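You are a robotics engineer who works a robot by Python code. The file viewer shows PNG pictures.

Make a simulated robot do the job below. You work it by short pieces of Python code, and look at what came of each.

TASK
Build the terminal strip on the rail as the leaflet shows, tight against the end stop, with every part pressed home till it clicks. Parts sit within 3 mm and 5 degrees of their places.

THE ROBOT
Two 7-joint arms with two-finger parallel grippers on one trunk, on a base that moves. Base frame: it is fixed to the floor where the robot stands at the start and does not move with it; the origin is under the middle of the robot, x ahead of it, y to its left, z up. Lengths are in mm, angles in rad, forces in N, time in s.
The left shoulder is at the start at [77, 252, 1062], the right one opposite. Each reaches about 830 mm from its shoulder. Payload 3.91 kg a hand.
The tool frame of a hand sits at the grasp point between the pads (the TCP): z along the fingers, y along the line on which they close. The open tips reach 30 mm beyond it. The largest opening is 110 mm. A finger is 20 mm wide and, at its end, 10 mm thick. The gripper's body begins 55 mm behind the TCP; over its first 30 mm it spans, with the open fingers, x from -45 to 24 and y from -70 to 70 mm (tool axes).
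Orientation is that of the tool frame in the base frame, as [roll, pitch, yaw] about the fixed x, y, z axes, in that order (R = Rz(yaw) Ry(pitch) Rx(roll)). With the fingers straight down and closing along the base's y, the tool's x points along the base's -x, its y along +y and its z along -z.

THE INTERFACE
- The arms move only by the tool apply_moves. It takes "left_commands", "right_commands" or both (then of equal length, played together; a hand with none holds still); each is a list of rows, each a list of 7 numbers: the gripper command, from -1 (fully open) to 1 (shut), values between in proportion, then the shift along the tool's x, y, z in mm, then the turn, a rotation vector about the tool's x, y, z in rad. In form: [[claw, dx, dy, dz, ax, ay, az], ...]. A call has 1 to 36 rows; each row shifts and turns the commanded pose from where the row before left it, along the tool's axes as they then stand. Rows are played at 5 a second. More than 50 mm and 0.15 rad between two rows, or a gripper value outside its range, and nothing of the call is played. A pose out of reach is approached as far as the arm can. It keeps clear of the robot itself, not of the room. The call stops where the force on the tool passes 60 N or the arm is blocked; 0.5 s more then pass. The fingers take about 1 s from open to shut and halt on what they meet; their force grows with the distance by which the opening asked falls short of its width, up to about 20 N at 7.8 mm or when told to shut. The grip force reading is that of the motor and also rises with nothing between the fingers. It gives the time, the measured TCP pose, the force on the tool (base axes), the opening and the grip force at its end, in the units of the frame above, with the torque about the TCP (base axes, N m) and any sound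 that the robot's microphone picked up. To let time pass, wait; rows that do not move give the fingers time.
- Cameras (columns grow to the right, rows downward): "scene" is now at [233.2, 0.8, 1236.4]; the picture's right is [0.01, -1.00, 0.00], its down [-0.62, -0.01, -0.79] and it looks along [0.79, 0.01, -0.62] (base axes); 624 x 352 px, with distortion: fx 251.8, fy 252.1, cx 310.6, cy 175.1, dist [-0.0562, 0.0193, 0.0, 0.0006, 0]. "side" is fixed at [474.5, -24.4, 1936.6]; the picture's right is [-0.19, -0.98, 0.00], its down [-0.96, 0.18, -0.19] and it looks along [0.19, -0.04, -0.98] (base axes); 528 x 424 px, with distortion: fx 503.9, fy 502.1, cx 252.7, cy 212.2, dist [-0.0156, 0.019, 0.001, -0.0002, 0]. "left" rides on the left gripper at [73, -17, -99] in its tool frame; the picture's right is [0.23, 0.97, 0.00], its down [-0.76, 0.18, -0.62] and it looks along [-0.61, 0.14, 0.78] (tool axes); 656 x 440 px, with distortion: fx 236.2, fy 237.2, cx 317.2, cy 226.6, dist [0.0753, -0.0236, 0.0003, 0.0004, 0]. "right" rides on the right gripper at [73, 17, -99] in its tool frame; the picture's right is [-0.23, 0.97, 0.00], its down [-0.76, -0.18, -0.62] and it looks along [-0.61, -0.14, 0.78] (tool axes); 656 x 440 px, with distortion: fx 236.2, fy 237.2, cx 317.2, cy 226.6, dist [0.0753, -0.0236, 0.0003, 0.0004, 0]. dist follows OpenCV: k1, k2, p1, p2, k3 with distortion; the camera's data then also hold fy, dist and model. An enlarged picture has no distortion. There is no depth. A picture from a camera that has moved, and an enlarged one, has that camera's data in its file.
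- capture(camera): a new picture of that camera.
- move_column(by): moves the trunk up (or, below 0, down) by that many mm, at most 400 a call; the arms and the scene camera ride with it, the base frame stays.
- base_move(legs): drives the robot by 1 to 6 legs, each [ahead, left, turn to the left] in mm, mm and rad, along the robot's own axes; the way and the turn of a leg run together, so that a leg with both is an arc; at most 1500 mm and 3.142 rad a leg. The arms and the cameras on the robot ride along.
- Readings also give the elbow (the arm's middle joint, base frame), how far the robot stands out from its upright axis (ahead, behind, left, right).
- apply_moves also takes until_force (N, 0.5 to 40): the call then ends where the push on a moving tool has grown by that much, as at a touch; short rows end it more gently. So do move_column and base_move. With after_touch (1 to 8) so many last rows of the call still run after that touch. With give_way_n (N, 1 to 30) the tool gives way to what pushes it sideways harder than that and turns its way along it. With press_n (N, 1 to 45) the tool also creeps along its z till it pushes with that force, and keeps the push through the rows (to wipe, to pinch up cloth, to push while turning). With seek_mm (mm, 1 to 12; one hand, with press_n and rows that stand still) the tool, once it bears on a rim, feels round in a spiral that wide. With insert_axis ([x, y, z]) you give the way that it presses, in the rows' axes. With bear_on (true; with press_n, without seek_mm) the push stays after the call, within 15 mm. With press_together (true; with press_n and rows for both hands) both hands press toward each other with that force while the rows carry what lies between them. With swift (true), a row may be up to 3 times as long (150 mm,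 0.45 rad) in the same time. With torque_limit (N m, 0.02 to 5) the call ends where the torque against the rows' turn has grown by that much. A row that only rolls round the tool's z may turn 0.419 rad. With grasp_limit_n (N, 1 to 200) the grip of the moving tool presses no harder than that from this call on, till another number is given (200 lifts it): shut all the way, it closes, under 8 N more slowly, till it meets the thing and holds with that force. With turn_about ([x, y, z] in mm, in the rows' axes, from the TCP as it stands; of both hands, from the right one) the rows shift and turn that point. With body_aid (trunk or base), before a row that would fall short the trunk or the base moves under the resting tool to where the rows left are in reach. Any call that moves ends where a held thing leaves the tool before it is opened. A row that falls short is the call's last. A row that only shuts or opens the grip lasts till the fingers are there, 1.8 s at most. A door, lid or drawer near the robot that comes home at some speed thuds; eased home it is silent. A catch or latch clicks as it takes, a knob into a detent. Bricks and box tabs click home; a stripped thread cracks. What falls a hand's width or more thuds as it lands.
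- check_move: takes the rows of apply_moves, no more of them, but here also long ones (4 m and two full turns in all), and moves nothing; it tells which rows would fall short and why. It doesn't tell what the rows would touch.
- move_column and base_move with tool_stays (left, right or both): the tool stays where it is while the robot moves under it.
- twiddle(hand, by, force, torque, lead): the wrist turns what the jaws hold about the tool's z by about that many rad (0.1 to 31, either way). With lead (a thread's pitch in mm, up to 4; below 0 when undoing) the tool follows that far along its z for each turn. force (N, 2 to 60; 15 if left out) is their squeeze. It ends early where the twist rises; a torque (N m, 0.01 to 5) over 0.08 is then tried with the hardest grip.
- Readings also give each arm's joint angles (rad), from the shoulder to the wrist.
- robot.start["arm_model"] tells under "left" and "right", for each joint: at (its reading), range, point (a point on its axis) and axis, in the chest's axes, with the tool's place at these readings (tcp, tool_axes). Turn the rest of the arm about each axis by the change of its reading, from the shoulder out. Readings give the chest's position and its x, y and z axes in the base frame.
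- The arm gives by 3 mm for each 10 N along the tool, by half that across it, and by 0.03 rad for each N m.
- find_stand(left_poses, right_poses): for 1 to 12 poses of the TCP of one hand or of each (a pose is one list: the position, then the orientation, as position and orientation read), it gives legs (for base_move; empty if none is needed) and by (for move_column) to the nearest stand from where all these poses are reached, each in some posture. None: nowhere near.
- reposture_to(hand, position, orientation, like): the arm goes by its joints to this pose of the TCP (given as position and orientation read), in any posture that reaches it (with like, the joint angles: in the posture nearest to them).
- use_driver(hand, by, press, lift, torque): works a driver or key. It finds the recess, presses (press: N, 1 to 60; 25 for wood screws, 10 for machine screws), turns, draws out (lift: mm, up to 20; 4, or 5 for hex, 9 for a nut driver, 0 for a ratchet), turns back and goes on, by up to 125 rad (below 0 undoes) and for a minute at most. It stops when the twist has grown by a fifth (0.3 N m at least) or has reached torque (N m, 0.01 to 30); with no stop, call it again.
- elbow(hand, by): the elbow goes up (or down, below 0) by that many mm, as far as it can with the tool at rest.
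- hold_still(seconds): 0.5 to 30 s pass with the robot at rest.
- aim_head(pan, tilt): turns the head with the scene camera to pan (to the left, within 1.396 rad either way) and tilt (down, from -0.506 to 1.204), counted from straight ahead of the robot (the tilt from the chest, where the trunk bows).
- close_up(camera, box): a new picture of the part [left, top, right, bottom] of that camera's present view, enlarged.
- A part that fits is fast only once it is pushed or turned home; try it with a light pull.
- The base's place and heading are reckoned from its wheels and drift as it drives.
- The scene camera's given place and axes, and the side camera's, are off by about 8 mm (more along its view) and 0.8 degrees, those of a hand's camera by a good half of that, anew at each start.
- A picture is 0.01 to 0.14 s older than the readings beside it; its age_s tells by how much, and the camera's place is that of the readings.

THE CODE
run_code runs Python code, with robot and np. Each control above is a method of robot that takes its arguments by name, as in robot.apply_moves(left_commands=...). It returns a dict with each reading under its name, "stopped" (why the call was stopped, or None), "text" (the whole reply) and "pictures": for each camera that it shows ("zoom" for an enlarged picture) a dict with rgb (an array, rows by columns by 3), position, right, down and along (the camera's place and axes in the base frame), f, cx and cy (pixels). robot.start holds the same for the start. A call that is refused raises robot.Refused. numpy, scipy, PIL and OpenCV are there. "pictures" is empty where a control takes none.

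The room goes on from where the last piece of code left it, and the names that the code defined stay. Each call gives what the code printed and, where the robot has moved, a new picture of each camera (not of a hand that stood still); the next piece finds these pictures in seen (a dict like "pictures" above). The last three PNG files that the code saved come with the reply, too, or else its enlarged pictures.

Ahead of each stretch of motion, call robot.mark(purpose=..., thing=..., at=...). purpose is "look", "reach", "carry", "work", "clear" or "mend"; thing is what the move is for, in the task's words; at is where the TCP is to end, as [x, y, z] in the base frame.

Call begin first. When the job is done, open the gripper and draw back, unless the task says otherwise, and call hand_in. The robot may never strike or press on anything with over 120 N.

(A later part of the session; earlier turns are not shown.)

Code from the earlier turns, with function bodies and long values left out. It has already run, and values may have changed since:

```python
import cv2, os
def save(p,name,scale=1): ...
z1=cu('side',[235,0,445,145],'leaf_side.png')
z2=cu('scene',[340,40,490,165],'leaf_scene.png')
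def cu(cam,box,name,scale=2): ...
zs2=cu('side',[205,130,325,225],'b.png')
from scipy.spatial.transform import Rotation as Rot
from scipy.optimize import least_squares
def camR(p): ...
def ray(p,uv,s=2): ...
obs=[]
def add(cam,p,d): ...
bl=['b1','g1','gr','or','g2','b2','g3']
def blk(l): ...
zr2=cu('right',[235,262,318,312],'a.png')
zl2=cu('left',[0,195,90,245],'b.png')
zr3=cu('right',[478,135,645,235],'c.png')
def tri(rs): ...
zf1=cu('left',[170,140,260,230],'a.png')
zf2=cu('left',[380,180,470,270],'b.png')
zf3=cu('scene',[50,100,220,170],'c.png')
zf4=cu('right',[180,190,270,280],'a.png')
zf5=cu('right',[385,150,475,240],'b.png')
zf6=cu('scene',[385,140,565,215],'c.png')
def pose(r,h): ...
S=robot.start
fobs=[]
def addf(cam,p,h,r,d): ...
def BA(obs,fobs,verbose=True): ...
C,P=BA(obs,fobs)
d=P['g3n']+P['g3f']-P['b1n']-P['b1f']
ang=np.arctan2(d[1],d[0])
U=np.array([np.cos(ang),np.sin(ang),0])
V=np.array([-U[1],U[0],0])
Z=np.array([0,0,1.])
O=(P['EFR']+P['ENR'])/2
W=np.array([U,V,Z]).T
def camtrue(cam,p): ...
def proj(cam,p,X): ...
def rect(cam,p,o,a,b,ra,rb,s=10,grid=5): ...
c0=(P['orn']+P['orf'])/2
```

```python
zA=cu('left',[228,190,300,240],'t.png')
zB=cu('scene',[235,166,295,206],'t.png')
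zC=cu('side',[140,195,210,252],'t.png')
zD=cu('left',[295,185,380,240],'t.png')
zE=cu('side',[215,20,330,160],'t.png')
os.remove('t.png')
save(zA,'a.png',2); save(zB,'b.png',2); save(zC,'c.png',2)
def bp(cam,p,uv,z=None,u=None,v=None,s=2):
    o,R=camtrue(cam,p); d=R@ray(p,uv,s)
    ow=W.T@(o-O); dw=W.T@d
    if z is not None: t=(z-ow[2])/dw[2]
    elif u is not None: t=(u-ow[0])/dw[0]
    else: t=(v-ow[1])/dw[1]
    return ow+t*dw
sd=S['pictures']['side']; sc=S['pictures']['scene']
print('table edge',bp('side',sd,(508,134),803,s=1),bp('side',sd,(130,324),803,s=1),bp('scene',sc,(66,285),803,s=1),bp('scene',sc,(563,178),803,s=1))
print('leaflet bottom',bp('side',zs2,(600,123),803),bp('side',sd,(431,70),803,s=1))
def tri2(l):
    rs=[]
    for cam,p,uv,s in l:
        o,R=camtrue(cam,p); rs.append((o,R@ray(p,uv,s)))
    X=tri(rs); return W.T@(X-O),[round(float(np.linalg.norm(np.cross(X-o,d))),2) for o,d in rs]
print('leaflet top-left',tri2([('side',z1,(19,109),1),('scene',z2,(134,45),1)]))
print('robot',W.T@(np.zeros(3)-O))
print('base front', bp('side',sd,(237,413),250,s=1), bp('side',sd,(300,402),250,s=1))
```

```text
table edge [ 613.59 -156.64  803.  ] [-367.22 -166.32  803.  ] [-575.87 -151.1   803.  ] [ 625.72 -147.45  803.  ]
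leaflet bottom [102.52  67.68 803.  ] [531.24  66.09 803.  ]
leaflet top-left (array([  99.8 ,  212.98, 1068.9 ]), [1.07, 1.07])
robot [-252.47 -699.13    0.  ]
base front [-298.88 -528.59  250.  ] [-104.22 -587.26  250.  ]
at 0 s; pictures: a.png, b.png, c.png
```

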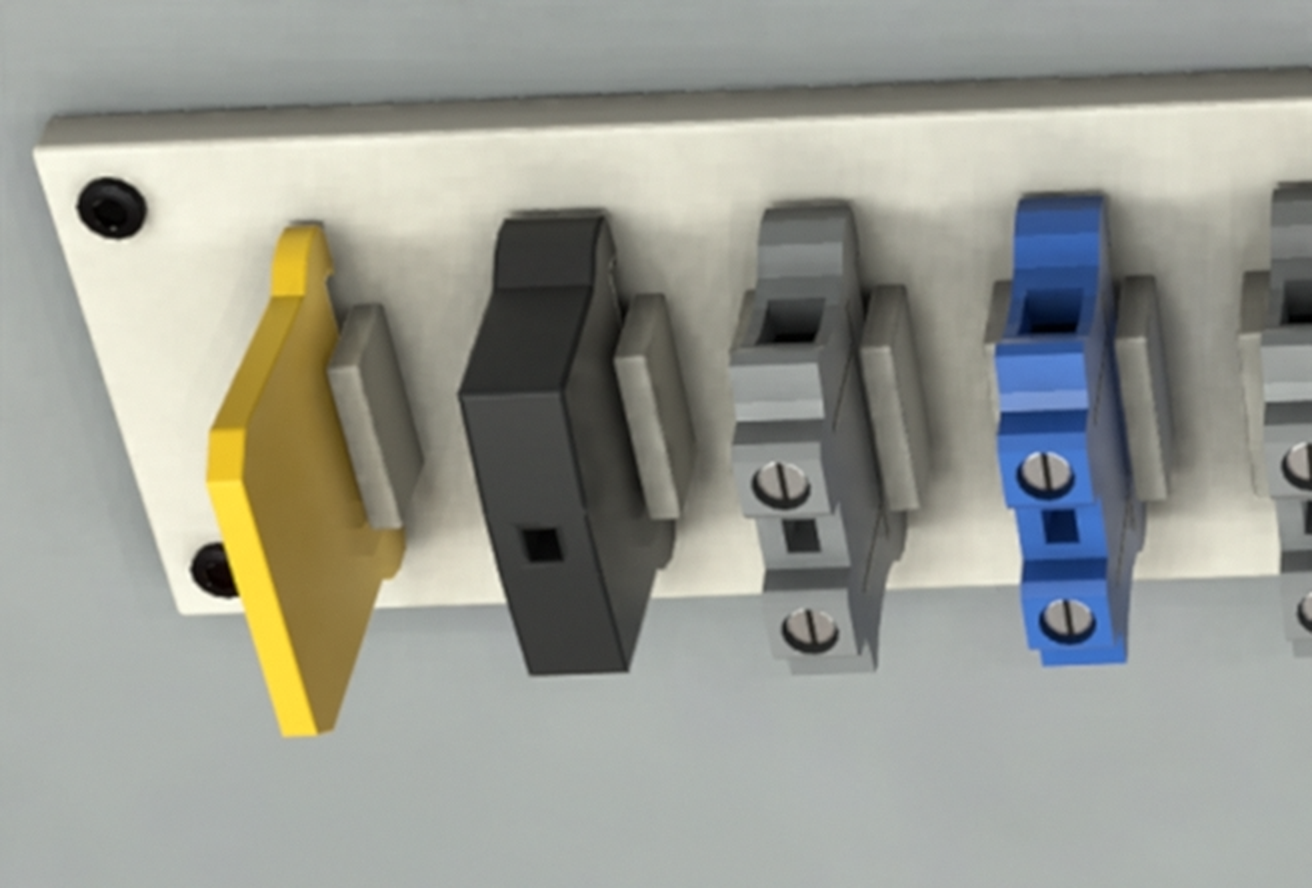

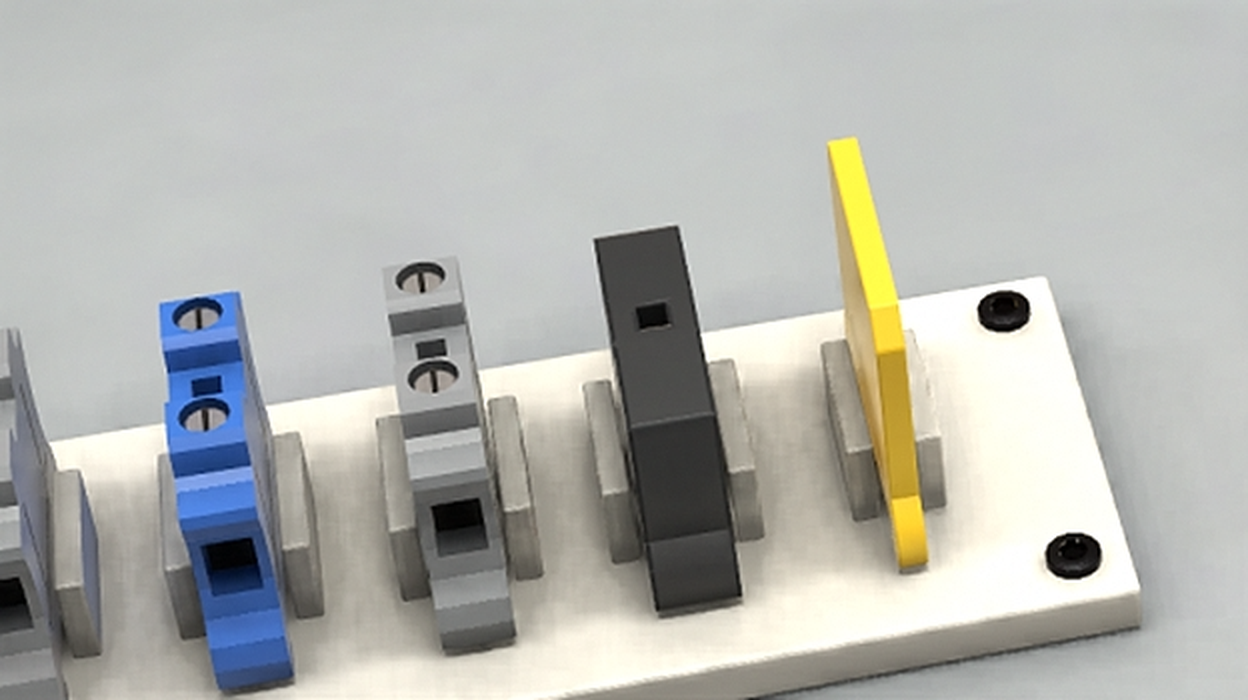

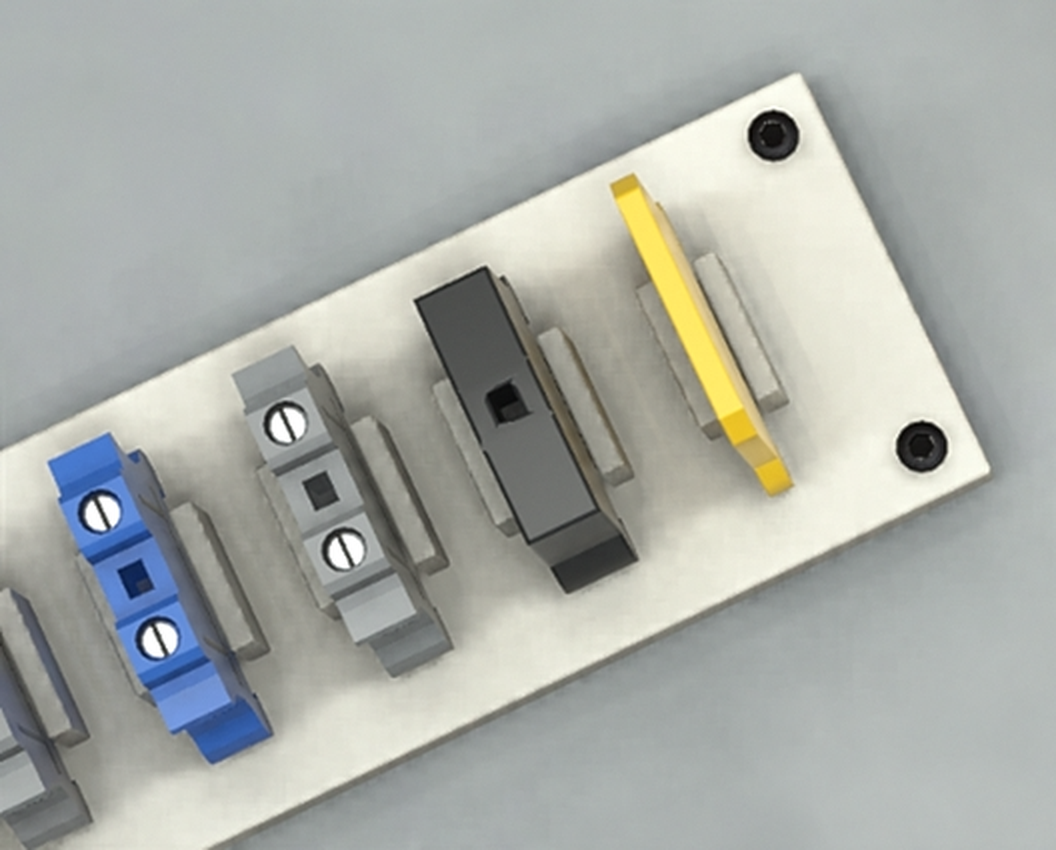

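```python
def T3(a,b,c):
    l=[]
    if a: l.append(('left',zA,a,2))
    if b: l.append(('scene',zB,b,2))
    if c: l.append(('side',zC,c,2))
    return tri2(l)
for n,(a,b,c) in dict(
 kFL=((629,670),(594,239),(414,301)),kFR=((528,674),(678,226),(486,266)),kNL=((562,391),(631,428),(528,544)),kNR=((460,395),(715,415),(599,509)),
 kfootL=((591,287),(648,543),(553,568)),kfootR=((496,290),(729,531),(624,534)),
 yFL=((316,735),(828,143),(613,200)),yFR=((283,737),(856,138),(637,189)),yNL=((242,480),(868,310),(720,419)),yNR=((207,481),(897,305),(743,407)),yN2L=((244,429),(876,353),(731,446)),yN2R=((210,431),(905,349),(755,434)),yfL=((303,295),(891,499),(754,470)),yfR=((273,296),(919,495),(778,459)),
 bFL=((1113,645),(160,303),(59,502)),bFR=((1025,649),(239,291),(121,472)),bsL=((1084,344),(178,494),(171,734)),bsR=((998,346),(255,482),(233,703)),
 holeb=((1061,527),(207,386),(135,578)),holeg=((802,536),(431,348),(320,490)),holek=((543,545),(652,315),(508,402)),
 ).items(): print(n,*T3(a,b,c))
def toB(w): return O+W@np.array(w,float)
RL=np.array([U,-V,-Z]).T*np.array([1,1,1]); print(np.linalg.det(RL))
RR=np.array([-U,V,-Z]).T; print(np.linalg.det(RR))
eL=Rot.from_matrix(RL).as_euler('xyz'); eR=Rot.from_matrix(RR).as_euler('xyz')
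lp=[list(toB(w))+list(eL) for w in [(-388,-9,860),(-388,-9,950),(-150,-9,860),(10,0,885),(85,0,885),(85,0,950)]]
rp=[list(toB(w))+list(eR) for w in [(356,-9,860),(356,-9,940),(255,-9,860),(15,0,900),(15,0,950)]]
r=robot.find_stand(left_poses=lp,right_poses=rp); print(r['text'])
```

```text
kFL [-189.8    10.99  841.98] [0.22, 0.1, 0.15]
kFR [-177.91   11.03  841.95] [0.11, 0.06, 0.06]
kNL [-189.66  -29.61  841.88] [0.4, 0.32, 0.22]
kNR [-178.18  -29.45  841.59] [0.34, 0.13, 0.22]
kfootL [-189.47  -30.38  821.62] [0.59, 0.23, 0.39]
kfootR [-178.12  -30.14  820.96] [0.7, 0.33, 0.71]
yFL [-156.06    8.82  854.38] [0.25, 0.25, 0.16]
yFR [-152.17    8.77  854.53] [0.29, 0.3, 0.18]
yNL [-156.04  -27.61  853.83] [0.3, 0.14, 0.31]
yNR [-152.17  -27.53  853.77] [0.21, 0.1, 0.19]
yN2L [-156.14  -31.16  849.24] [0.2, 0.18, 0.12]
yN2R [-152.22  -31.02  849.02] [0.28, 0.23, 0.14]
yfL [-155.94  -30.36  821.6 ] [0.22, 0.05, 0.17]
yfR [-152.11  -30.24  821.25] [0.4, 0.09, 0.34]
bFL [-248.59    5.15  847.88] [0.14, 0.11, 0.07]
bFR [-238.32    5.25  847.78] [0.2, 0.37, 0.29]
bsL [-248.57  -33.26  845.07] [1.93, 1.57, 0.48]
bsR [-238.77  -32.94  844.46] [2.05, 1.65, 0.62]
holeb [-243.72   -9.17  843.87] [0.27, 0.19, 0.14]
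holeg [-213.88   -9.28  844.03] [0.27, 0.18, 0.16]
holek [-183.77   -9.26  843.51] [0.37, 0.1, 0.46]
1.0
1.0
legs: [[300.0, -75.0, 0.0]]
by: 0.0
at 0 s; pictures: scene, side
```

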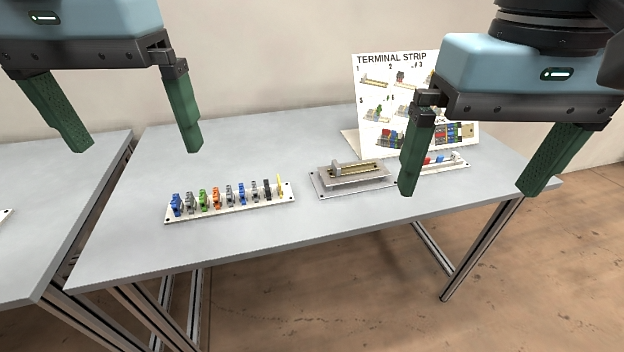

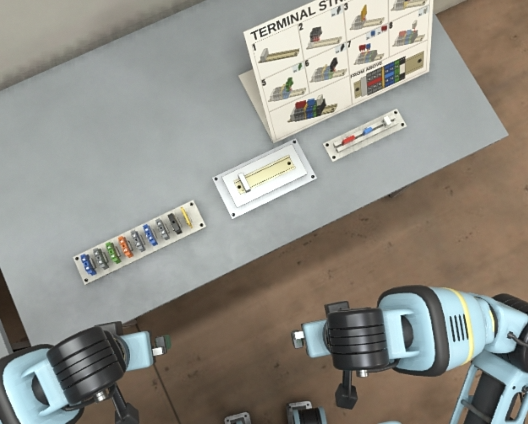

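```python
def relrows(t0,R0,wps,g):
    rows=[];t=t0.copy();R=R0.copy()
    for (p,Rn) in wps:
        rows.append([g,*map(float,R.T@(p-t)),*map(float,Rot.from_matrix(R.T@Rn).as_rotvec())]); t=p;R=Rn
    return rows
stand=toB((-20,-510,0)); th=np.arctan2(V[1],V[0]); Rz=Rot.from_euler('z',th).as_matrix()
hyp=lambda w,R:(Rz.T@(toB(w)-stand),Rz.T@R)
t,R=pose(S,'left')
wl=[hyp(w,RL) for w in [(-209,-9,930),(-209,-9,860),(-209,-9,930),(10,0,940),(10,0,885),(10,0,940),(-388,-9,930),(-388,-9,860),(-388,-9,930),(78,0,940),(78,0,880)]]
print(robot.check_move(left_commands=relrows(t,R,wl,0))['text'])
t,R=pose(S,'right')
wr=[hyp(w,RR) for w in [(400,-60,1000),(255,-9,930),(255,-9,860),(255,-9,940),(15,0,950),(15,0,905),(15,0,950),(356,-9,940),(356,-9,860)]]
print(robot.check_move(right_commands=relrows(t,R,wr,0))['text'])
print(stand,th)
```

```text
every row is in reach
every row is in reach
[ 244.33 -173.53    0.  ] 0.2702784505032188
at 0 s; pictures: scene, side
```

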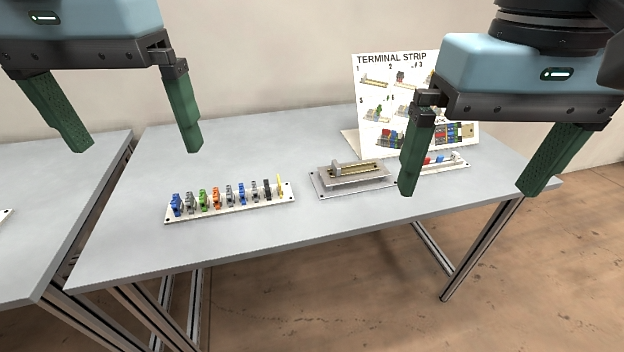

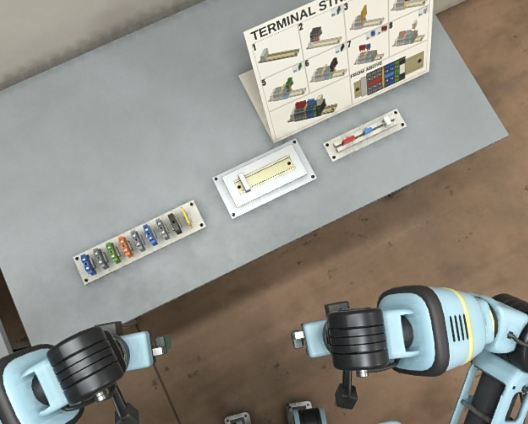

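```python
x0,y0,h0=S['robot x, y, heading']
dth=th-h0
dxy=Rot.from_euler('z',-h0).as_matrix()[:2,:2]@(stand[:2]-np.array([x0,y0]))
Vm=np.array([[np.sin(dth),-(1-np.cos(dth))],[1-np.cos(dth),np.sin(dth)]])/dth
leg=np.linalg.solve(Vm,dxy); print(leg,dth)
robot.mark(purpose='reach',thing='grey terminal block',at=list(map(float,stand+Rz@np.array(S['left_position']))))
r=robot.base_move(legs=[[float(leg[0]),float(leg[1]),float(dth)]]); print(r['text']); S1=r
```

```text
[ 219.25 -205.23] 0.2672784505032188
clock: 2.7
left_position: [626.0, 128.3, 1129.9]
left_orientation: [-3.141, 0.001, -2.879]
left_ft_force: [0.6, -0.7, 0.1]
left_moment: [-0.01, -0.02, 0.04]
left_opening: 109.8
left_grip_force: 0.1
left_joint angles: [2.531, 0.675, -1.278, 1.777, -1.117, 2.011, -1.888]
left_elbow: [452.6, 341.7, 1177.6]
right_position: [680.6, -197.6, 1104.9]
right_orientation: [3.142, -0.001, -2.879]
right_ft_force: [0.0, 0.0, 0.5]
right_moment: [-0.01, 0.03, 0.01]
right_opening: 109.8
right_grip_force: 0.0
right_joint angles: [2.405, 0.576, -1.147, 1.908, -1.129, 2.011, -1.66]
right_elbow: [700.2, -471.2, 1150.6]
trunk travel left (down, up): [-325.0, 189.0]
robot x, y, heading: [248.7, -166.1, 0.262]
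stands out: [488.0, 311.0, 511.0, 483.0]
chest position: [307.4, -152.1, 1073.0]
chest axes: [[0.8163, 0.2203, -0.5339], [-0.2603, 0.9655, 0.0003], [0.5156, 0.1387, 0.8455]]
head pan, tilt: [0.009, 0.667]
at 3 s; pictures: scene, right, left, side
```

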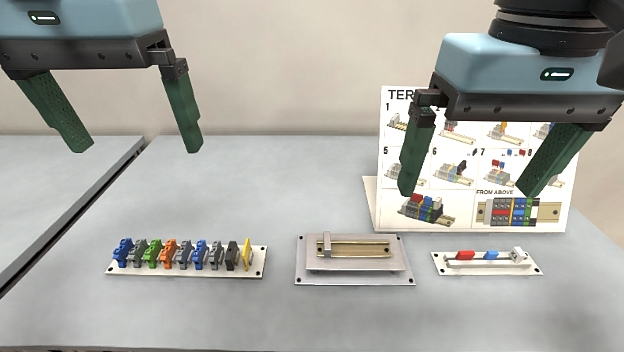

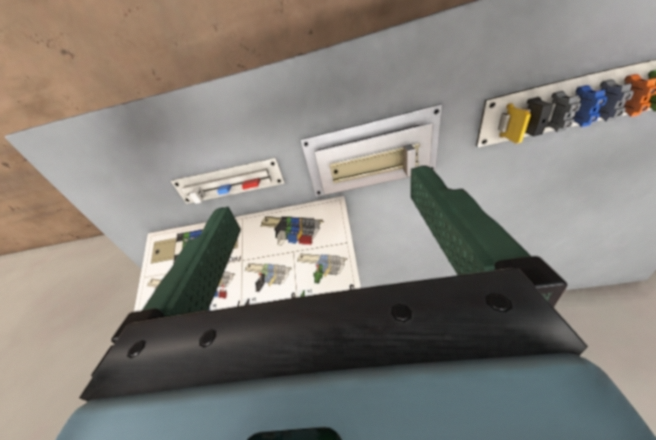

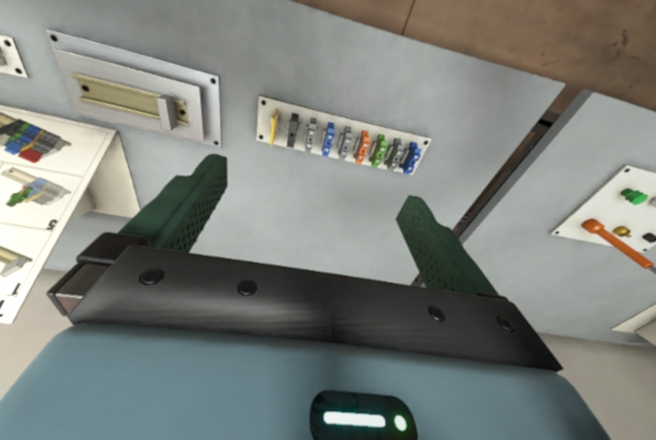

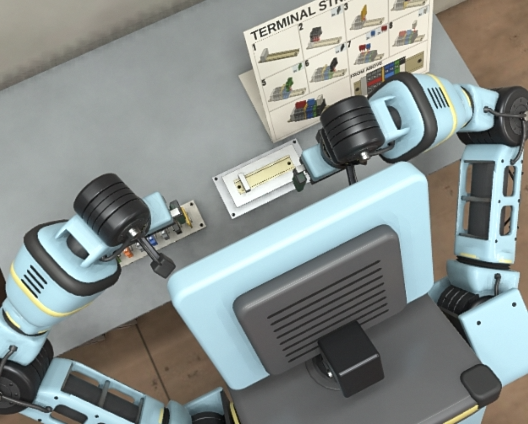

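```python
for h in ['left','right']:
    for rr in (S,S1):
        t,R=pose(rr,h); p=(rr['pictures'] if rr['pictures'] else seen)[h]
        print(h,R.T@(p['position']-t),Rot.from_matrix(R.T@camR(p)).as_rotvec()*1000)
y1=cu('left',[40,20,230,160],'a.png')
y2=cu('left',[250,80,440,190],'b.png')
y3=cu('right',[295,95,450,205],'c.png')
```

```text
left [ 75.63 -18.72 -97.39] [-567.   -450.25 1287.87]
left [ 73.84 -17.77 -97.76] [-566.53 -447.63 1287.69]
right [ 72.91  18.5  -97.31] [-478.17 -603.25 1723.69]
right [ 72.89  16.94 -97.53] [-478.56 -603.04 1722.98]
at 3 s; pictures: a.png, b.png, c.png
```

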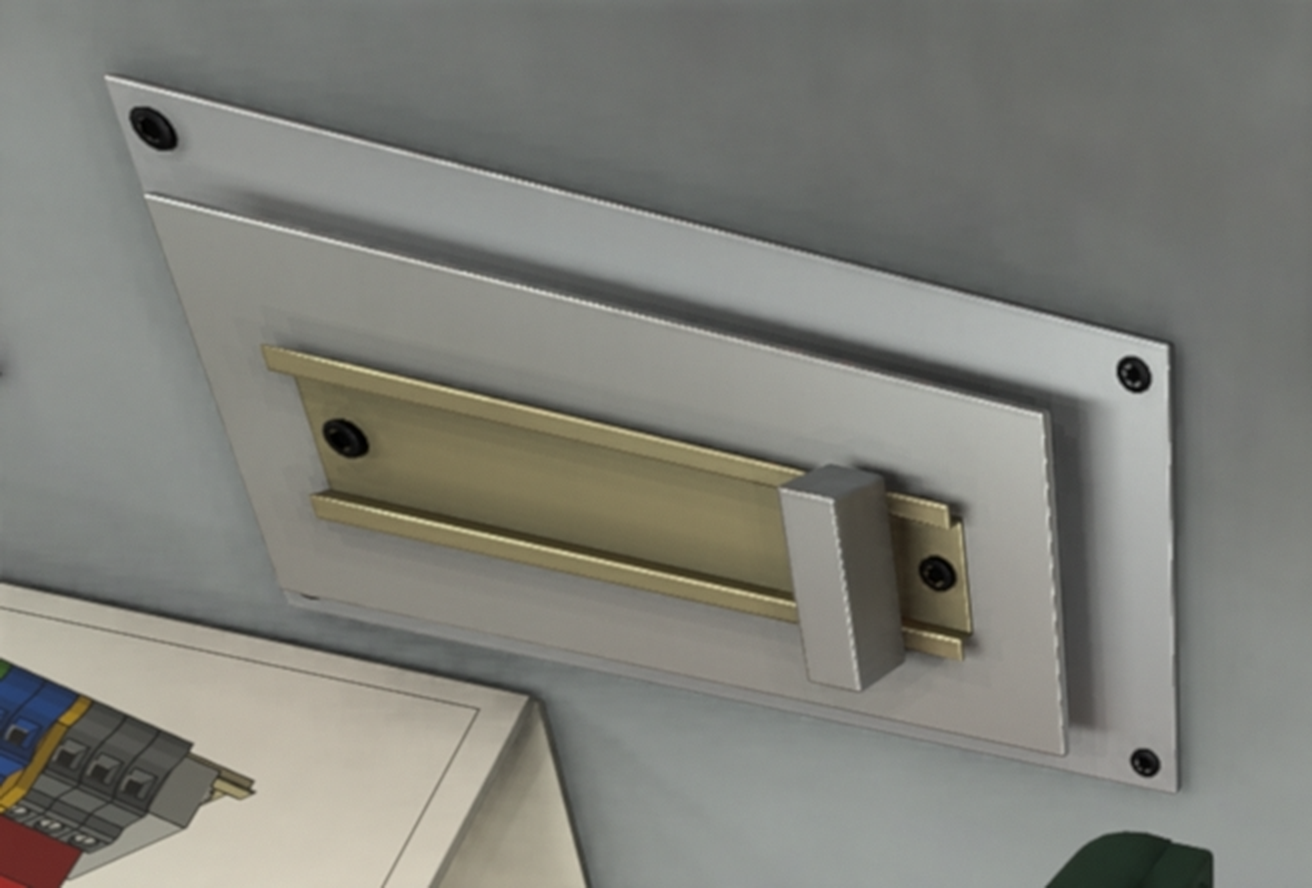

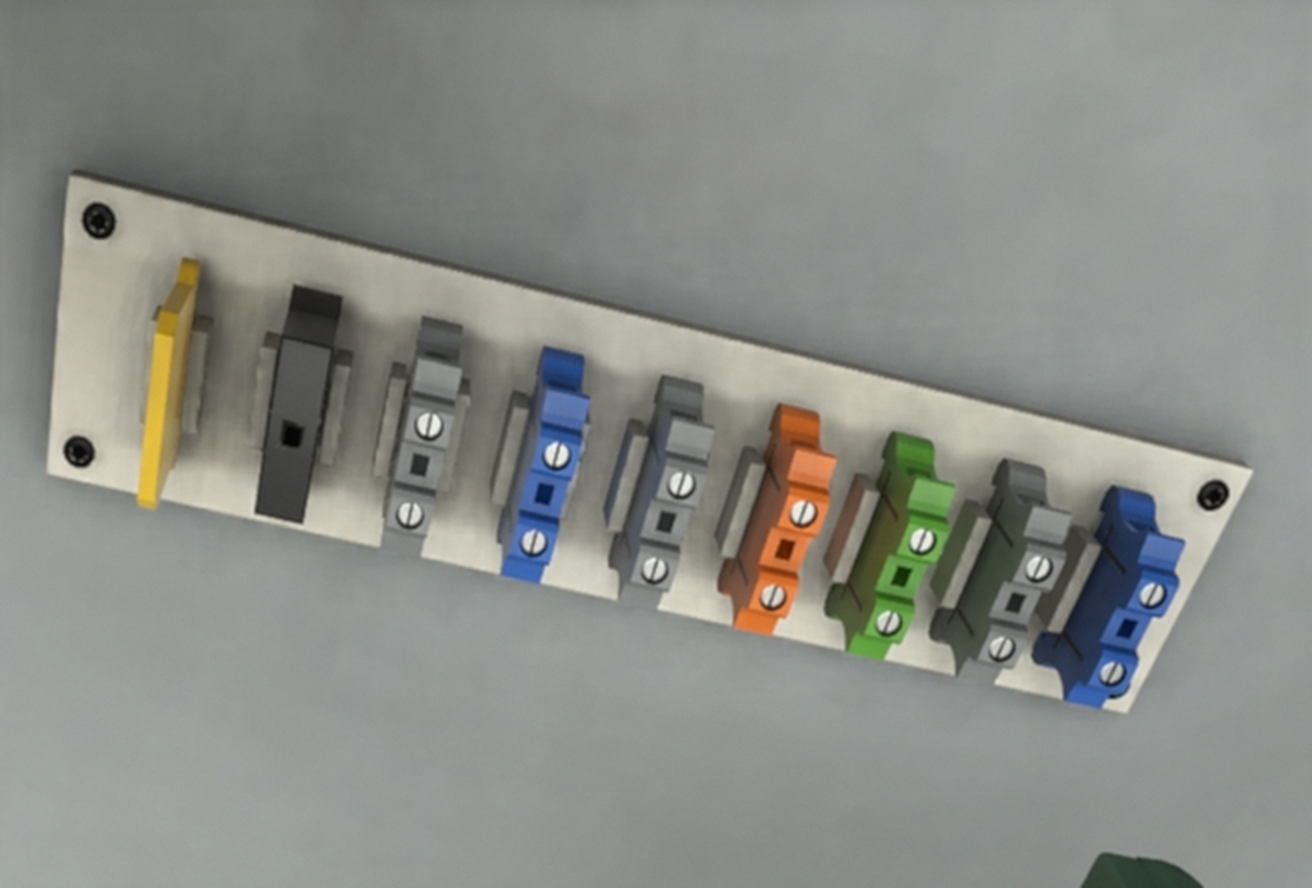

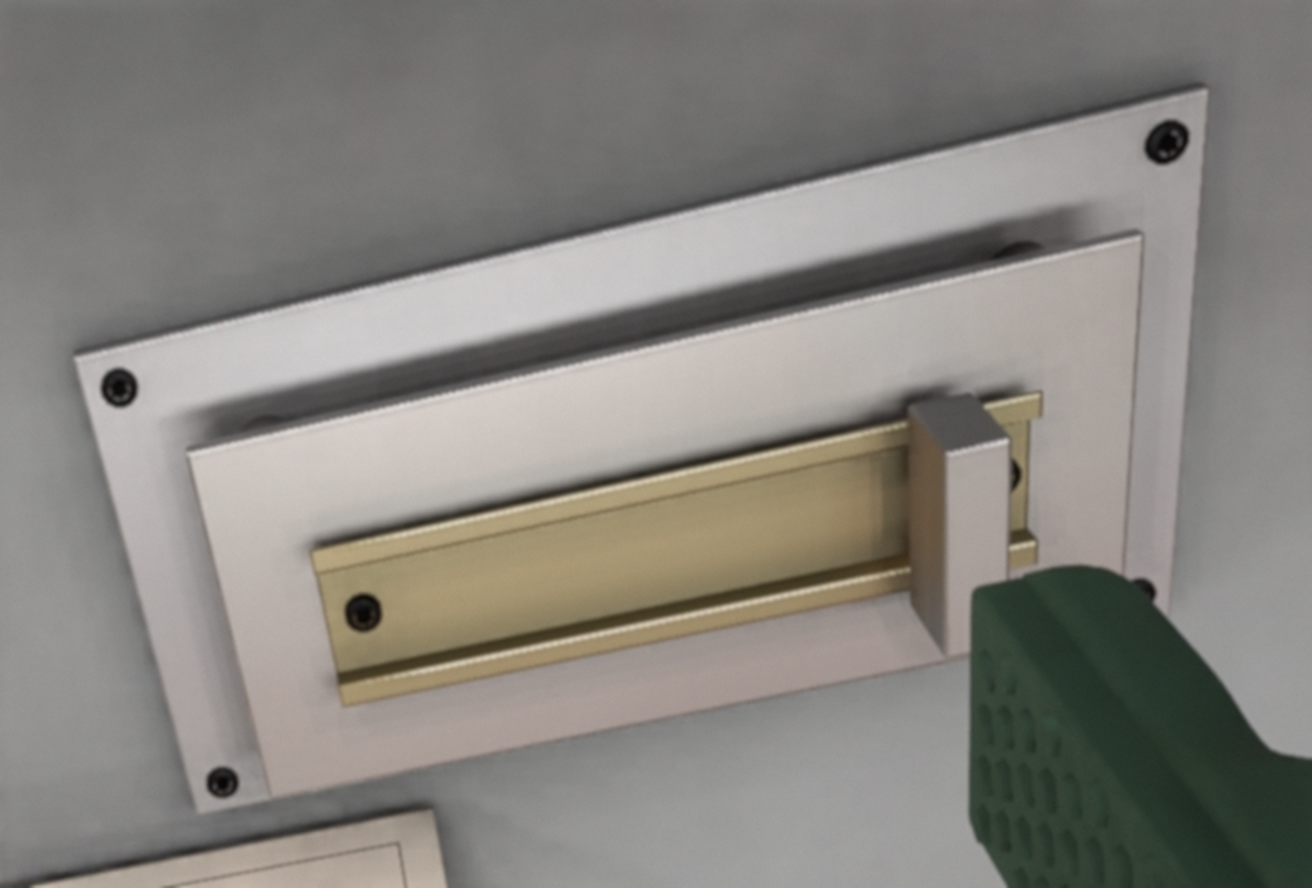

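```python
y4=cu('scene',[100,215,275,300],'a.png')
y5=cu('scene',[288,220,422,295],'b.png')
y6=cu('scene',[425,230,550,290],'c.png')
```

```text
at 3 s; pictures: a.png, b.png, c.png
```

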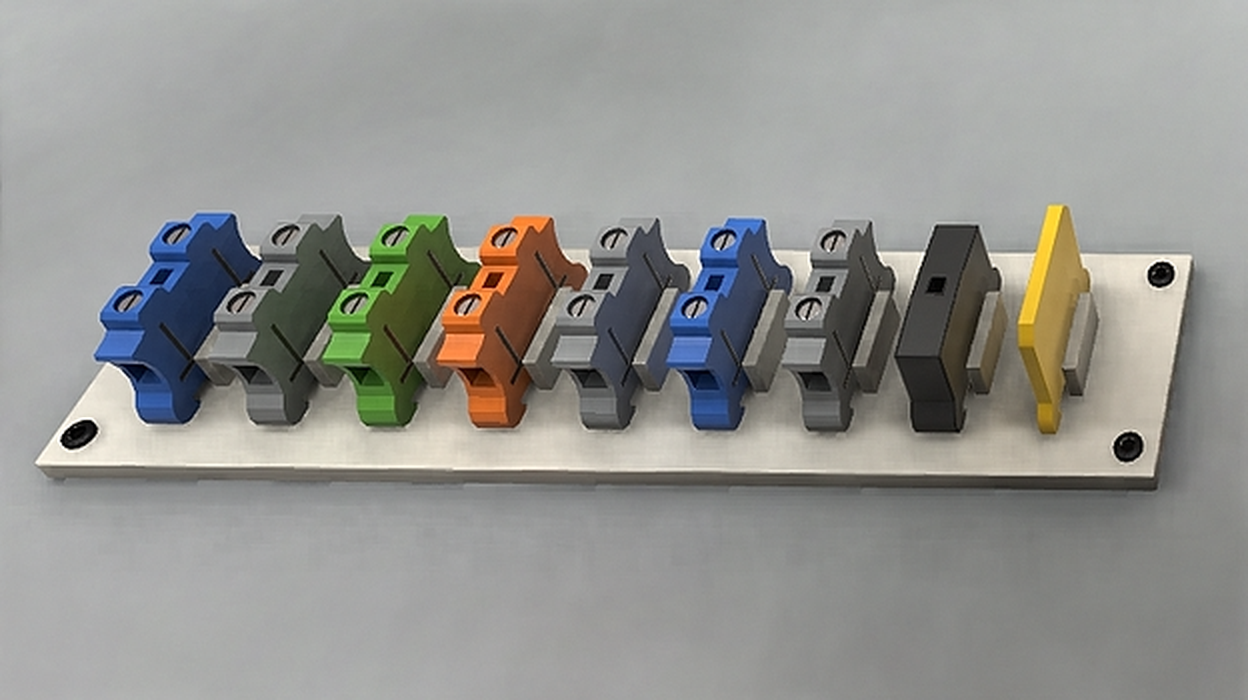

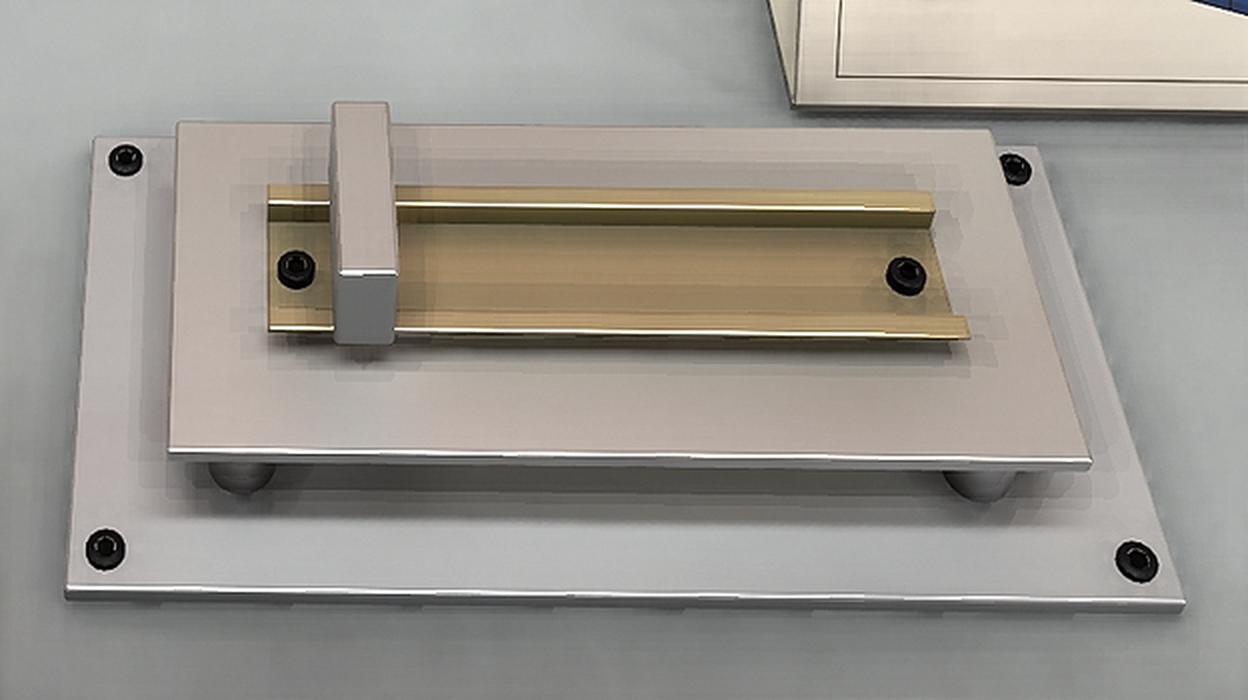

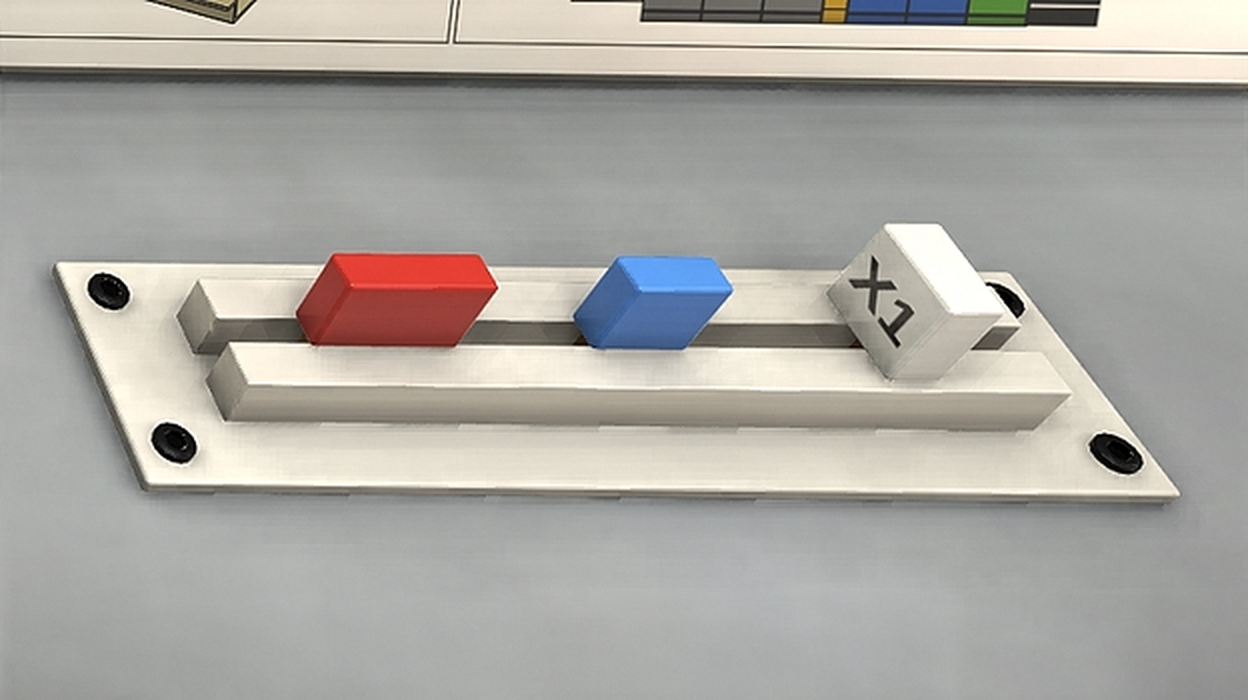

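```python
for a,b in [('left','right'),('left','scene'),('right','scene')]:
    print([np.linalg.norm(q[a]['position']-q[b]['position']) for q in (S['pictures'],seen)])
n0=len(obs)
add('left',y1,dict(BNR=(153,128),BNL=(1134,374),BFL=(1145,762),sR=(345,438),sL=(936,572),PNR=(145,194),PNL=(1045,412),PFL=(1064,756),ENR=(778,487),ENL=(831,500),EFL=(860,691),EFR=(809,682),rNR=(261,345),rFR=(318,517),rNL=(948,506),rFL=(962,660)))
add('left',y2,dict(RNR=(99,220),RFR=(79,451),RNL=(1212,494),kh=(292,434),kFR=(255,513),kFL=(303,523),**blk([((1112,673),(1152,594)),((1001,648),(1038,568)),((888,623),(922,540)),((772,597),(803,513)),((654,570),(681,485)),((533,542),(556,455)),((409,514),(428,425))])))
add('right',y3,dict(BNR=(119,387),BNL=(1166,142),BFR=(222,782),sR=(363,611),PNR=(187,451),PNL=(1141,236),ENR=(946,452),ENL=(1009,438),EFR=(945,656),rNR=(311,551),rFR=(344,707),rNL=(1042,393)))
add('scene',y4,dict(RNL=(78,433),RNR=(1127,444),RFR=(1160,272),kh=(936,285),kFL=(935,224),kFR=(979,225),**blk([((177,235),(127,301)),((286,236),(238,302)),((396,237),(352,303)),((505,239),(466,305)),((614,240),(580,306)),((724,241),(694,307)),((833,242),(808,309))])))
add('scene',y5,dict(BFL=(126,158),BNL=(105,548),BNR=(1137,560),BFR=(1015,167),sL=(296,267),sR=(906,273),PFL=(177,122),PNL=(168,452),PFR=(991,130),PNR=(1092,462),EFL=(332,102),EFR=(387,102),ENL=(338,273),ENR=(398,274),rFL=(268,184),rNL=(269,330),rFR=(928,191),rNR=(970,338)))
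add('scene',y6,dict(JFL=(110,290),JNL=(175,441),JNR=(1117,452),jrFL=(332,254),jrFR=(479,255),jrNL=(348,287),jrNR=(498,288),jbFL=(618,257),jbFR=(712,257),jbNL=(637,290),jbNR=(734,290),tFL=(885,224),tFR=(938,224),tNL=(946,314),tNR=(1003,314)))
def BA(obs,fobs,verbose=True):
    cams=['side','scene','left','right']
    names=[n for n in sorted({o[2] for o in obs}) if sum(o[2]==n for o in obs)>1]
    keep=[i for i,o in enumerate(obs) if o[2] in names]
    ob=[obs[i] for i in keep]; old=np.array([i<n0 for i in keep]+[False]*len(fobs))
    P0=np.array([tri([(o[1]['position'],camR(o[1])@o[3]) for o in ob if o[2]==n]) for n in names])
    al=ob+fobs
    ci=np.array([cams.index(o[0]) for o in al]); pi=np.array([names.index(o[2]) for o in ob])
    Rs=np.array([camR(o[1]) for o in al]); Os=np.array([o[1]['position'] for o in al]); Ds=np.array([o[-1] for o in al]); Fs=np.array([o[1]['f'] for o in al])
    sg=np.array([0.6]*len(ob)+[1.0]*len(fobs))
    sp=np.array([[5,5,8,.008,.008,.008]]*2+[[2.7,2.7,4,.0045,.0045,.0045]]*2)
    ix=lambda l:[names.index(n) for n in l if n in names]
    levels=[ix(['RFL','RFR','RNL','RNR']),ix(['BFL','BNL','BNR','BFR']),ix(['PFL','PFR','PNL','PNR']),ix(['EFL','EFR','ENL','ENR']),ix(['JNL','JNR','JFL']),ix(['rFL','rFR','rNL','rNR']),ix([b+s for b in bl for s in 'fn'])]
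    def res(x):
        c=x[:24].reshape(4,6); g=x[24:28]; dt=x[28:34].reshape(2,3); dr=x[34:37]; P=x[37:].reshape(-1,3)
        F=np.array([o[2][0]+dt[int(o[2][3]=='right')]+o[2][1]@np.array([o[3][0]*(10+g[0])+g[3],o[3][1]*(o[2][2]/2+g[1]),30+g[2]]) for o in fobs])
        X=np.vstack([P[pi],F])
        X[old]=Rot.from_euler('z',dr[2]).apply(X[old]-O)+O+np.array([dr[0],dr[1],0])
        q=np.einsum('nji,nj->ni',Rs,X-Os)-c[ci,:3]
        q=Rot.from_rotvec(c[ci,3:]).inv().apply(q)
        e=(q[:,:2]/q[:,2:]-Ds[:,:2]/Ds[:,2:])*(Fs/sg)[:,None]
        r=[e.ravel(),(c/sp).ravel(),g/np.array([1,1,1,.5]),dt.ravel()/0.7]
        for l in levels: r.append((P[l,2]-P[l,2].mean())/0.2)
        return np.concatenate(r)
    s=least_squares(res,np.concatenate([np.zeros(37),P0.ravel()]),x_scale='jac')
    c=s.x[:24].reshape(4,6); P=dict(zip(names,s.x[37:].reshape(-1,3)))
    if verbose:
        print('rms',np.sqrt(np.mean(s.fun[:2*len(ob)]**2)),s.fun[2*len(ob):2*len(al)],s.x[24:36],np.degrees(s.x[36]))
        for n,cc in zip(cams,c): print(n,cc[:3],np.degrees(cc[3:]))
    return dict(zip(cams,c)),P
C,P=BA(obs,fobs)
def setframe():
    global U,V,O,W,RL,RR,Pw
    d=P['g3n']+P['g3f']-P['b1n']-P['b1f']+P['BNR']-P['BNL']+P['PNR']-P['PNL']+P['RNR']-P['RNL']; ang=np.arctan2(d[1],d[0]); print(np.degrees(ang))
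    U=np.array([np.cos(ang),np.sin(ang),0]); V=np.array([-U[1],U[0],0])
    O=(P['EFR']+P['ENR'])/2; O[2]=0
    W=np.array([U,V,Z]).T
    RL=np.array([U,-V,-Z]).T; RR=np.array([-U,V,-Z]).T
    Pw={n:W.T@(P[n]-O) for n in P}
setframe(); print(O)
for n in P: print(n,Pw[n])
```

```text
[np.float64(293.6531457348959), np.float64(296.87254841093005)]
[np.float64(214.04237898135966), np.float64(215.61006470014337)]
[np.float64(164.24478682746678), np.float64(165.27495273029118)]
rms 0.9401082396017685 [ 0.81 -0.39  0.45 -1.45 -0.32  0.6   0.54 -0.34 -1.05 -0.96  0.44 -1.89  3.43 -1.49 -0.56 -0.6   0.18 -1.18 -1.41 -2.18  0.02  1.26 -1.69 -2.08 -0.27 -2.63
 -1.25 -1.87] [-0.3   1.17  0.28 -0.08  0.31 -0.03 -0.62 -0.15 -0.26  0.48 -2.43  1.76] 0.36391923084481376
side [-12.1    0.99 -10.9 ] [-0.63  0.43 -0.25]
scene [-7.19  0.73 -5.24] [-1.03 -0.01 -0.23]
left [-1.66  3.37 -0.52] [-0.06  0.4   0.3 ]
right [-1.53 -3.39 -3.08] [ 0.5  -0.18 -0.01]
-74.90917213054747
[748.1  -59.87   0.  ]
BFL [-56.86  47.59 799.74]
BFR [150.5   47.77 799.68]
BNL [-57.1  -47.56 799.8 ]
BNR [149.96 -47.53 799.59]
EFL [-11.35  20.6  855.98]
EFR [  0.08  20.79 855.71]
ENL [-11.2  -20.83 855.94]
ENR [ -0.08 -20.79 855.97]
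JFL [217.4    7.35 798.44]
JNL [217.28 -27.07 798.55]
JNR [405.09 -26.77 798.27]
PFL [-44.49  39.91 823.57]
PFR [137.56  40.03 823.47]
PNL [-44.43 -39.95 823.61]
PNR [137.03 -40.   823.42]
RFL [-419.85   16.4   803.88]
RFR [-134.01   16.72  803.87]
RNL [-419.9   -37.87  803.9 ]
RNR [-134.    -37.81  803.95]
b1f [-397.99   -0.03  841.34]
b1n [-398.01  -21.33  841.55]
b2f [-246.82   -0.    841.49]
b2n [-246.96  -21.28  841.53]
g1f [-367.79   -0.03  841.45]
g1n [-367.83  -21.3   841.66]
g2f [-277.11   -0.03  841.5 ]
g2n [-277.31  -21.3   841.59]
g3f [-216.76   -0.12  841.53]
g3n [-216.65  -21.28  841.59]
grf [-337.59    0.05  841.43]
grn [-337.74  -21.35  841.64]
jbFL [301.36  -6.21 832.7 ]
jbFR [320.35  -5.67 832.17]
jbNL [301.58 -13.26 832.14]
jbNR [320.29 -13.02 832.23]
jrFL [245.27  -6.27 832.73]
jrFR [274.18  -6.13 832.77]
jrNL [245.23 -13.44 832.6 ]
jrNR [274.25 -13.25 832.45]
kFL [-192.25   10.1   835.52]
kFR [-180.42   10.12  835.22]
kh [-186.31  -10.64  837.19]
orf [-307.35   -0.05  841.48]
orn [-307.59  -21.31  841.56]
rFL [-24.51  17.68 831.35]
rFR [117.25  17.68 831.14]
rNL [-24.55 -17.43 831.25]
rNR [117.01 -17.42 831.44]
sL [-18.75  -0.24 827.33]
sR [109.23   0.18 826.43]
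tFL [356.19  -0.11 835.69]
tFR [367.01   0.12 835.4 ]
tNL [356.52 -19.19 834.92]
tNR [367.16 -19.18 835.07]
yF [-155.77    9.4   846.39]
at 3 s; pictures: none, as the robot has not moved
```

```python
def key(cam,p): return (cam,tuple(np.round(p['position'],1)))
def BA(obs,fobs,verbose=True):
    cams=['side','scene','left','right']
    names=[n for n in sorted({o[2] for o in obs}) if sum(o[2]==n for o in obs)>1]
    keep=[i for i,o in enumerate(obs) if o[2] in names]
    ob=[obs[i] for i in keep]; old=np.array([i<n0 for i in keep]+[False]*len(fobs))
    P0=np.array([tri([(o[1]['position'],camR(o[1])@o[3]) for o in ob if o[2]==n]) for n in names])
    al=ob+fobs
    ks=sorted({key(o[0],o[1]) for o in al}); ki=np.array([ks.index(key(o[0],o[1])) for o in al]); nk=len(ks)
    own=np.array([False]*len(ob)+[o[0]==o[2][3] for o in fobs])
    ci=np.array([cams.index(o[0]) for o in al]); pi=np.array([names.index(o[2]) for o in ob])
    Rs=np.array([camR(o[1]) for o in al]); Os=np.array([o[1]['position'] for o in al]); Ds=np.array([o[-1] for o in al]); Fs=np.array([o[1]['f'] for o in al])
    sg=np.array([0.5]*len(ob)+[1.0]*len(fobs))
    sp=np.array([[5,5,8,.008,.008,.008]]*2+[[2.7,2.7,4,.0045,.0045,.0045]]*2)
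    ix=lambda l:[names.index(n) for n in l if n in names]
    levels=[ix(['RFL','RFR','RNL','RNR']),ix(['BFL','BNL','BNR','BFR']),ix(['PFL','PFR','PNL','PNR']),ix(['EFL','EFR','ENL','ENR']),ix(['JNL','JNR','JFL']),ix(['rFL','rFR','rNL','rNR']),ix([b+s for b in bl for s in 'fn'])]
    tk=sorted({tuple(o[2][0]) for o in fobs}); nt=len(tk); ti=[tk.index(tuple(o[2][0])) for o in fobs]
    m=31+3*nt+6*nk
    def res(x):
        c=x[:24].reshape(4,6); g=x[24:28]; dr=x[28:31]; dt=x[31:31+3*nt].reshape(-1,3); dk=x[31+3*nt:m].reshape(-1,6); P=x[m:].reshape(-1,3)
        F=np.array([o[2][0]+dt[i]+o[2][1]@np.array([o[3][0]*(10+g[0])+g[3],o[3][1]*(o[2][2]/2+g[1]),30+g[2]]) for o,i in zip(fobs,ti)])
        X=np.vstack([P[pi],F])
        X[old]=Rot.from_euler('z',dr[2]).apply(X[old]-O)+O+np.array([dr[0],dr[1],0])
        q=np.einsum('nji,nj->ni',Rs,X-Os)-c[ci,:3]-dk[ki,:3]
        q=Rot.from_rotvec(c[ci,3:]+dk[ki,3:]).inv().apply(q)
        e=(q[:,:2]/q[:,2:]-Ds[:,:2]/Ds[:,2:])*(Fs/sg)[:,None]
        r=[e.ravel(),(c/sp).ravel(),g/np.array([1,1,1,.5]),dt.ravel()/0.7,(dk/np.array([.8,.8,.8,.001,.001,.001])).ravel()]
        for l in levels: r.append((P[l,2]-P[l,2].mean())/0.2)
        return np.concatenate(r)
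    s=least_squares(res,np.concatenate([np.zeros(m),P0.ravel()]),x_scale='jac')
    c=s.x[:24].reshape(4,6); P=dict(zip(names,s.x[m:].reshape(-1,3)))
    dk=dict(zip(ks,s.x[31+3*nt:m].reshape(-1,6)))
    if verbose:
        print('rms',np.sqrt(np.mean(s.fun[:2*len(ob)]**2)),s.fun[2*len(ob):2*len(al)],s.x[24:30],np.degrees(s.x[30]),s.x[31:31+3*nt])
        for n,cc in zip(cams,c): print(n,cc[:3],np.degrees(cc[3:]))
        for k in dk: print(k[0],np.array(k[1]),dk[k][:3],dk[k][3:]*1000)
    return dict(zip(cams,c)),P,dk
C,P,DK=BA(obs,fobs)
setframe(); print(O)
for n in P: print(n,Pw[n])
```

```text
rms 0.732188926283237 [ 0.04  0.98  0.16 -0.53 -1.33  0.39 -0.29 -0.77 -2.59  0.66 -0.84 -0.07  0.63 -0.23 -0.01 -0.12  0.55 -0.89 -0.43 -0.76  0.17  1.98 -1.09  0.4   1.27 -0.32
  0.09  0.44] [-0.34  0.9   0.16 -0.09 -5.2   2.94] 0.377093632993799 [-0.04  0.11  0.19  0.21 -0.22 -0.27]
side [-5.96  2.23 -3.  ] [-0.68  0.08 -0.19]
scene [-6.43  0.63 -4.11] [-0.81 -0.12 -0.18]
left [-1.99  2.82 -1.13] [-0.26  0.29  0.31]
right [-1.53 -3.73 -2.79] [0.25 0.16 0.01]
left [ 366.2  168.3 1228.1] [0.56 0.13 0.68] [0.38 0.18 0.54]
left [ 559.2   92.  1227.6] [-0.73  0.11 -0.73] [-0.6   0.07 -0.27]
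right [ 336.1 -122.7 1202.7] [-0.68 -0.47  0.44] [ 0.47 -0.07  0.22]
right [ 605.9 -200.1 1202.5] [ 0.54  0.14 -0.55] [-0.25  0.2  -0.21]
scene [ 233.2    0.8 1236.4] [ 0.05  0.49 -0.04] [ 0.51 -0.53 -0.21]
scene [ 474.3 -106.  1236.3] [-0.21 -0.47  0.  ] [-0.73  0.5   0.16]
side [ 474.5  -24.4 1936.6] [-0.15  0.06 -0.03] [-0.19  0.02 -0.05]
-74.925088839835
[746.64 -59.45   0.  ]
BFL [-56.18  47.2  806.53]
BFR [147.98  47.38 806.54]
BNL [-56.42 -46.85 806.52]
BNR [147.71 -46.8  806.43]
EFL [-11.08  20.39 861.85]
EFR [  0.05  20.54 861.69]
ENL [-11.02 -20.58 861.84]
ENR [ -0.05 -20.54 861.87]
JFL [214.03   7.21 805.17]
JNL [213.9  -26.75 805.21]
JNR [398.44 -26.57 805.15]
PFL [-43.9   39.56 829.97]
PFR [135.5   39.48 829.92]
PNL [-43.87 -39.39 829.96]
PNR [135.05 -39.44 829.88]
RFL [-415.3    17.14  809.85]
RFR [-132.35   17.1   809.88]
RNL [-415.31  -36.81  809.81]
RNR [-132.46  -36.8   809.88]
b1f [-393.75    0.63  846.76]
b1n [-393.69  -20.5   846.97]
b2f [-244.      0.67  846.82]
b2n [-244.11  -20.4   846.81]
g1f [-363.81    0.62  846.86]
g1n [-363.78  -20.48  847.07]
g2f [-273.99    0.64  846.84]
g2n [-274.15  -20.43  846.9 ]
g3f [-214.24    0.54  846.86]
g3n [-214.1   -20.42  846.88]
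grf [-333.9     0.72  846.8 ]
grn [-333.98  -20.51  847.01]
jbFL [296.58  -6.48 839.18]
jbFR [315.19  -6.03 838.77]
jbNL [296.8  -13.43 838.6 ]
jbNR [315.11 -13.28 838.79]
jrFL [241.64  -6.29 838.85]
jrFR [269.94  -6.28 839.11]
jrNL [241.62 -13.36 838.68]
jrNR [270.02 -13.3  838.76]
kFL [-190.02   10.63  841.  ]
kFR [-178.31   10.64  840.71]
kh [-184.14   -9.87  842.54]
orf [-303.93    0.62  846.84]
orn [-304.13  -20.45  846.88]
rFL [-24.15  17.5  837.67]
rFR [115.51  17.42 837.65]
rNL [-24.27 -17.19 837.59]
rNR [115.29 -17.24 837.93]
sL [-18.41  -0.03 833.39]
sR [107.56   0.11 833.1 ]
tFL [350.39  -0.53 842.3 ]
tFR [361.01  -0.32 842.03]
tNL [350.73 -19.31 841.46]
tNR [361.18 -19.32 841.62]
yF [-154.02    9.99  851.74]
at 3 s; pictures: none, as the robot has not moved
```

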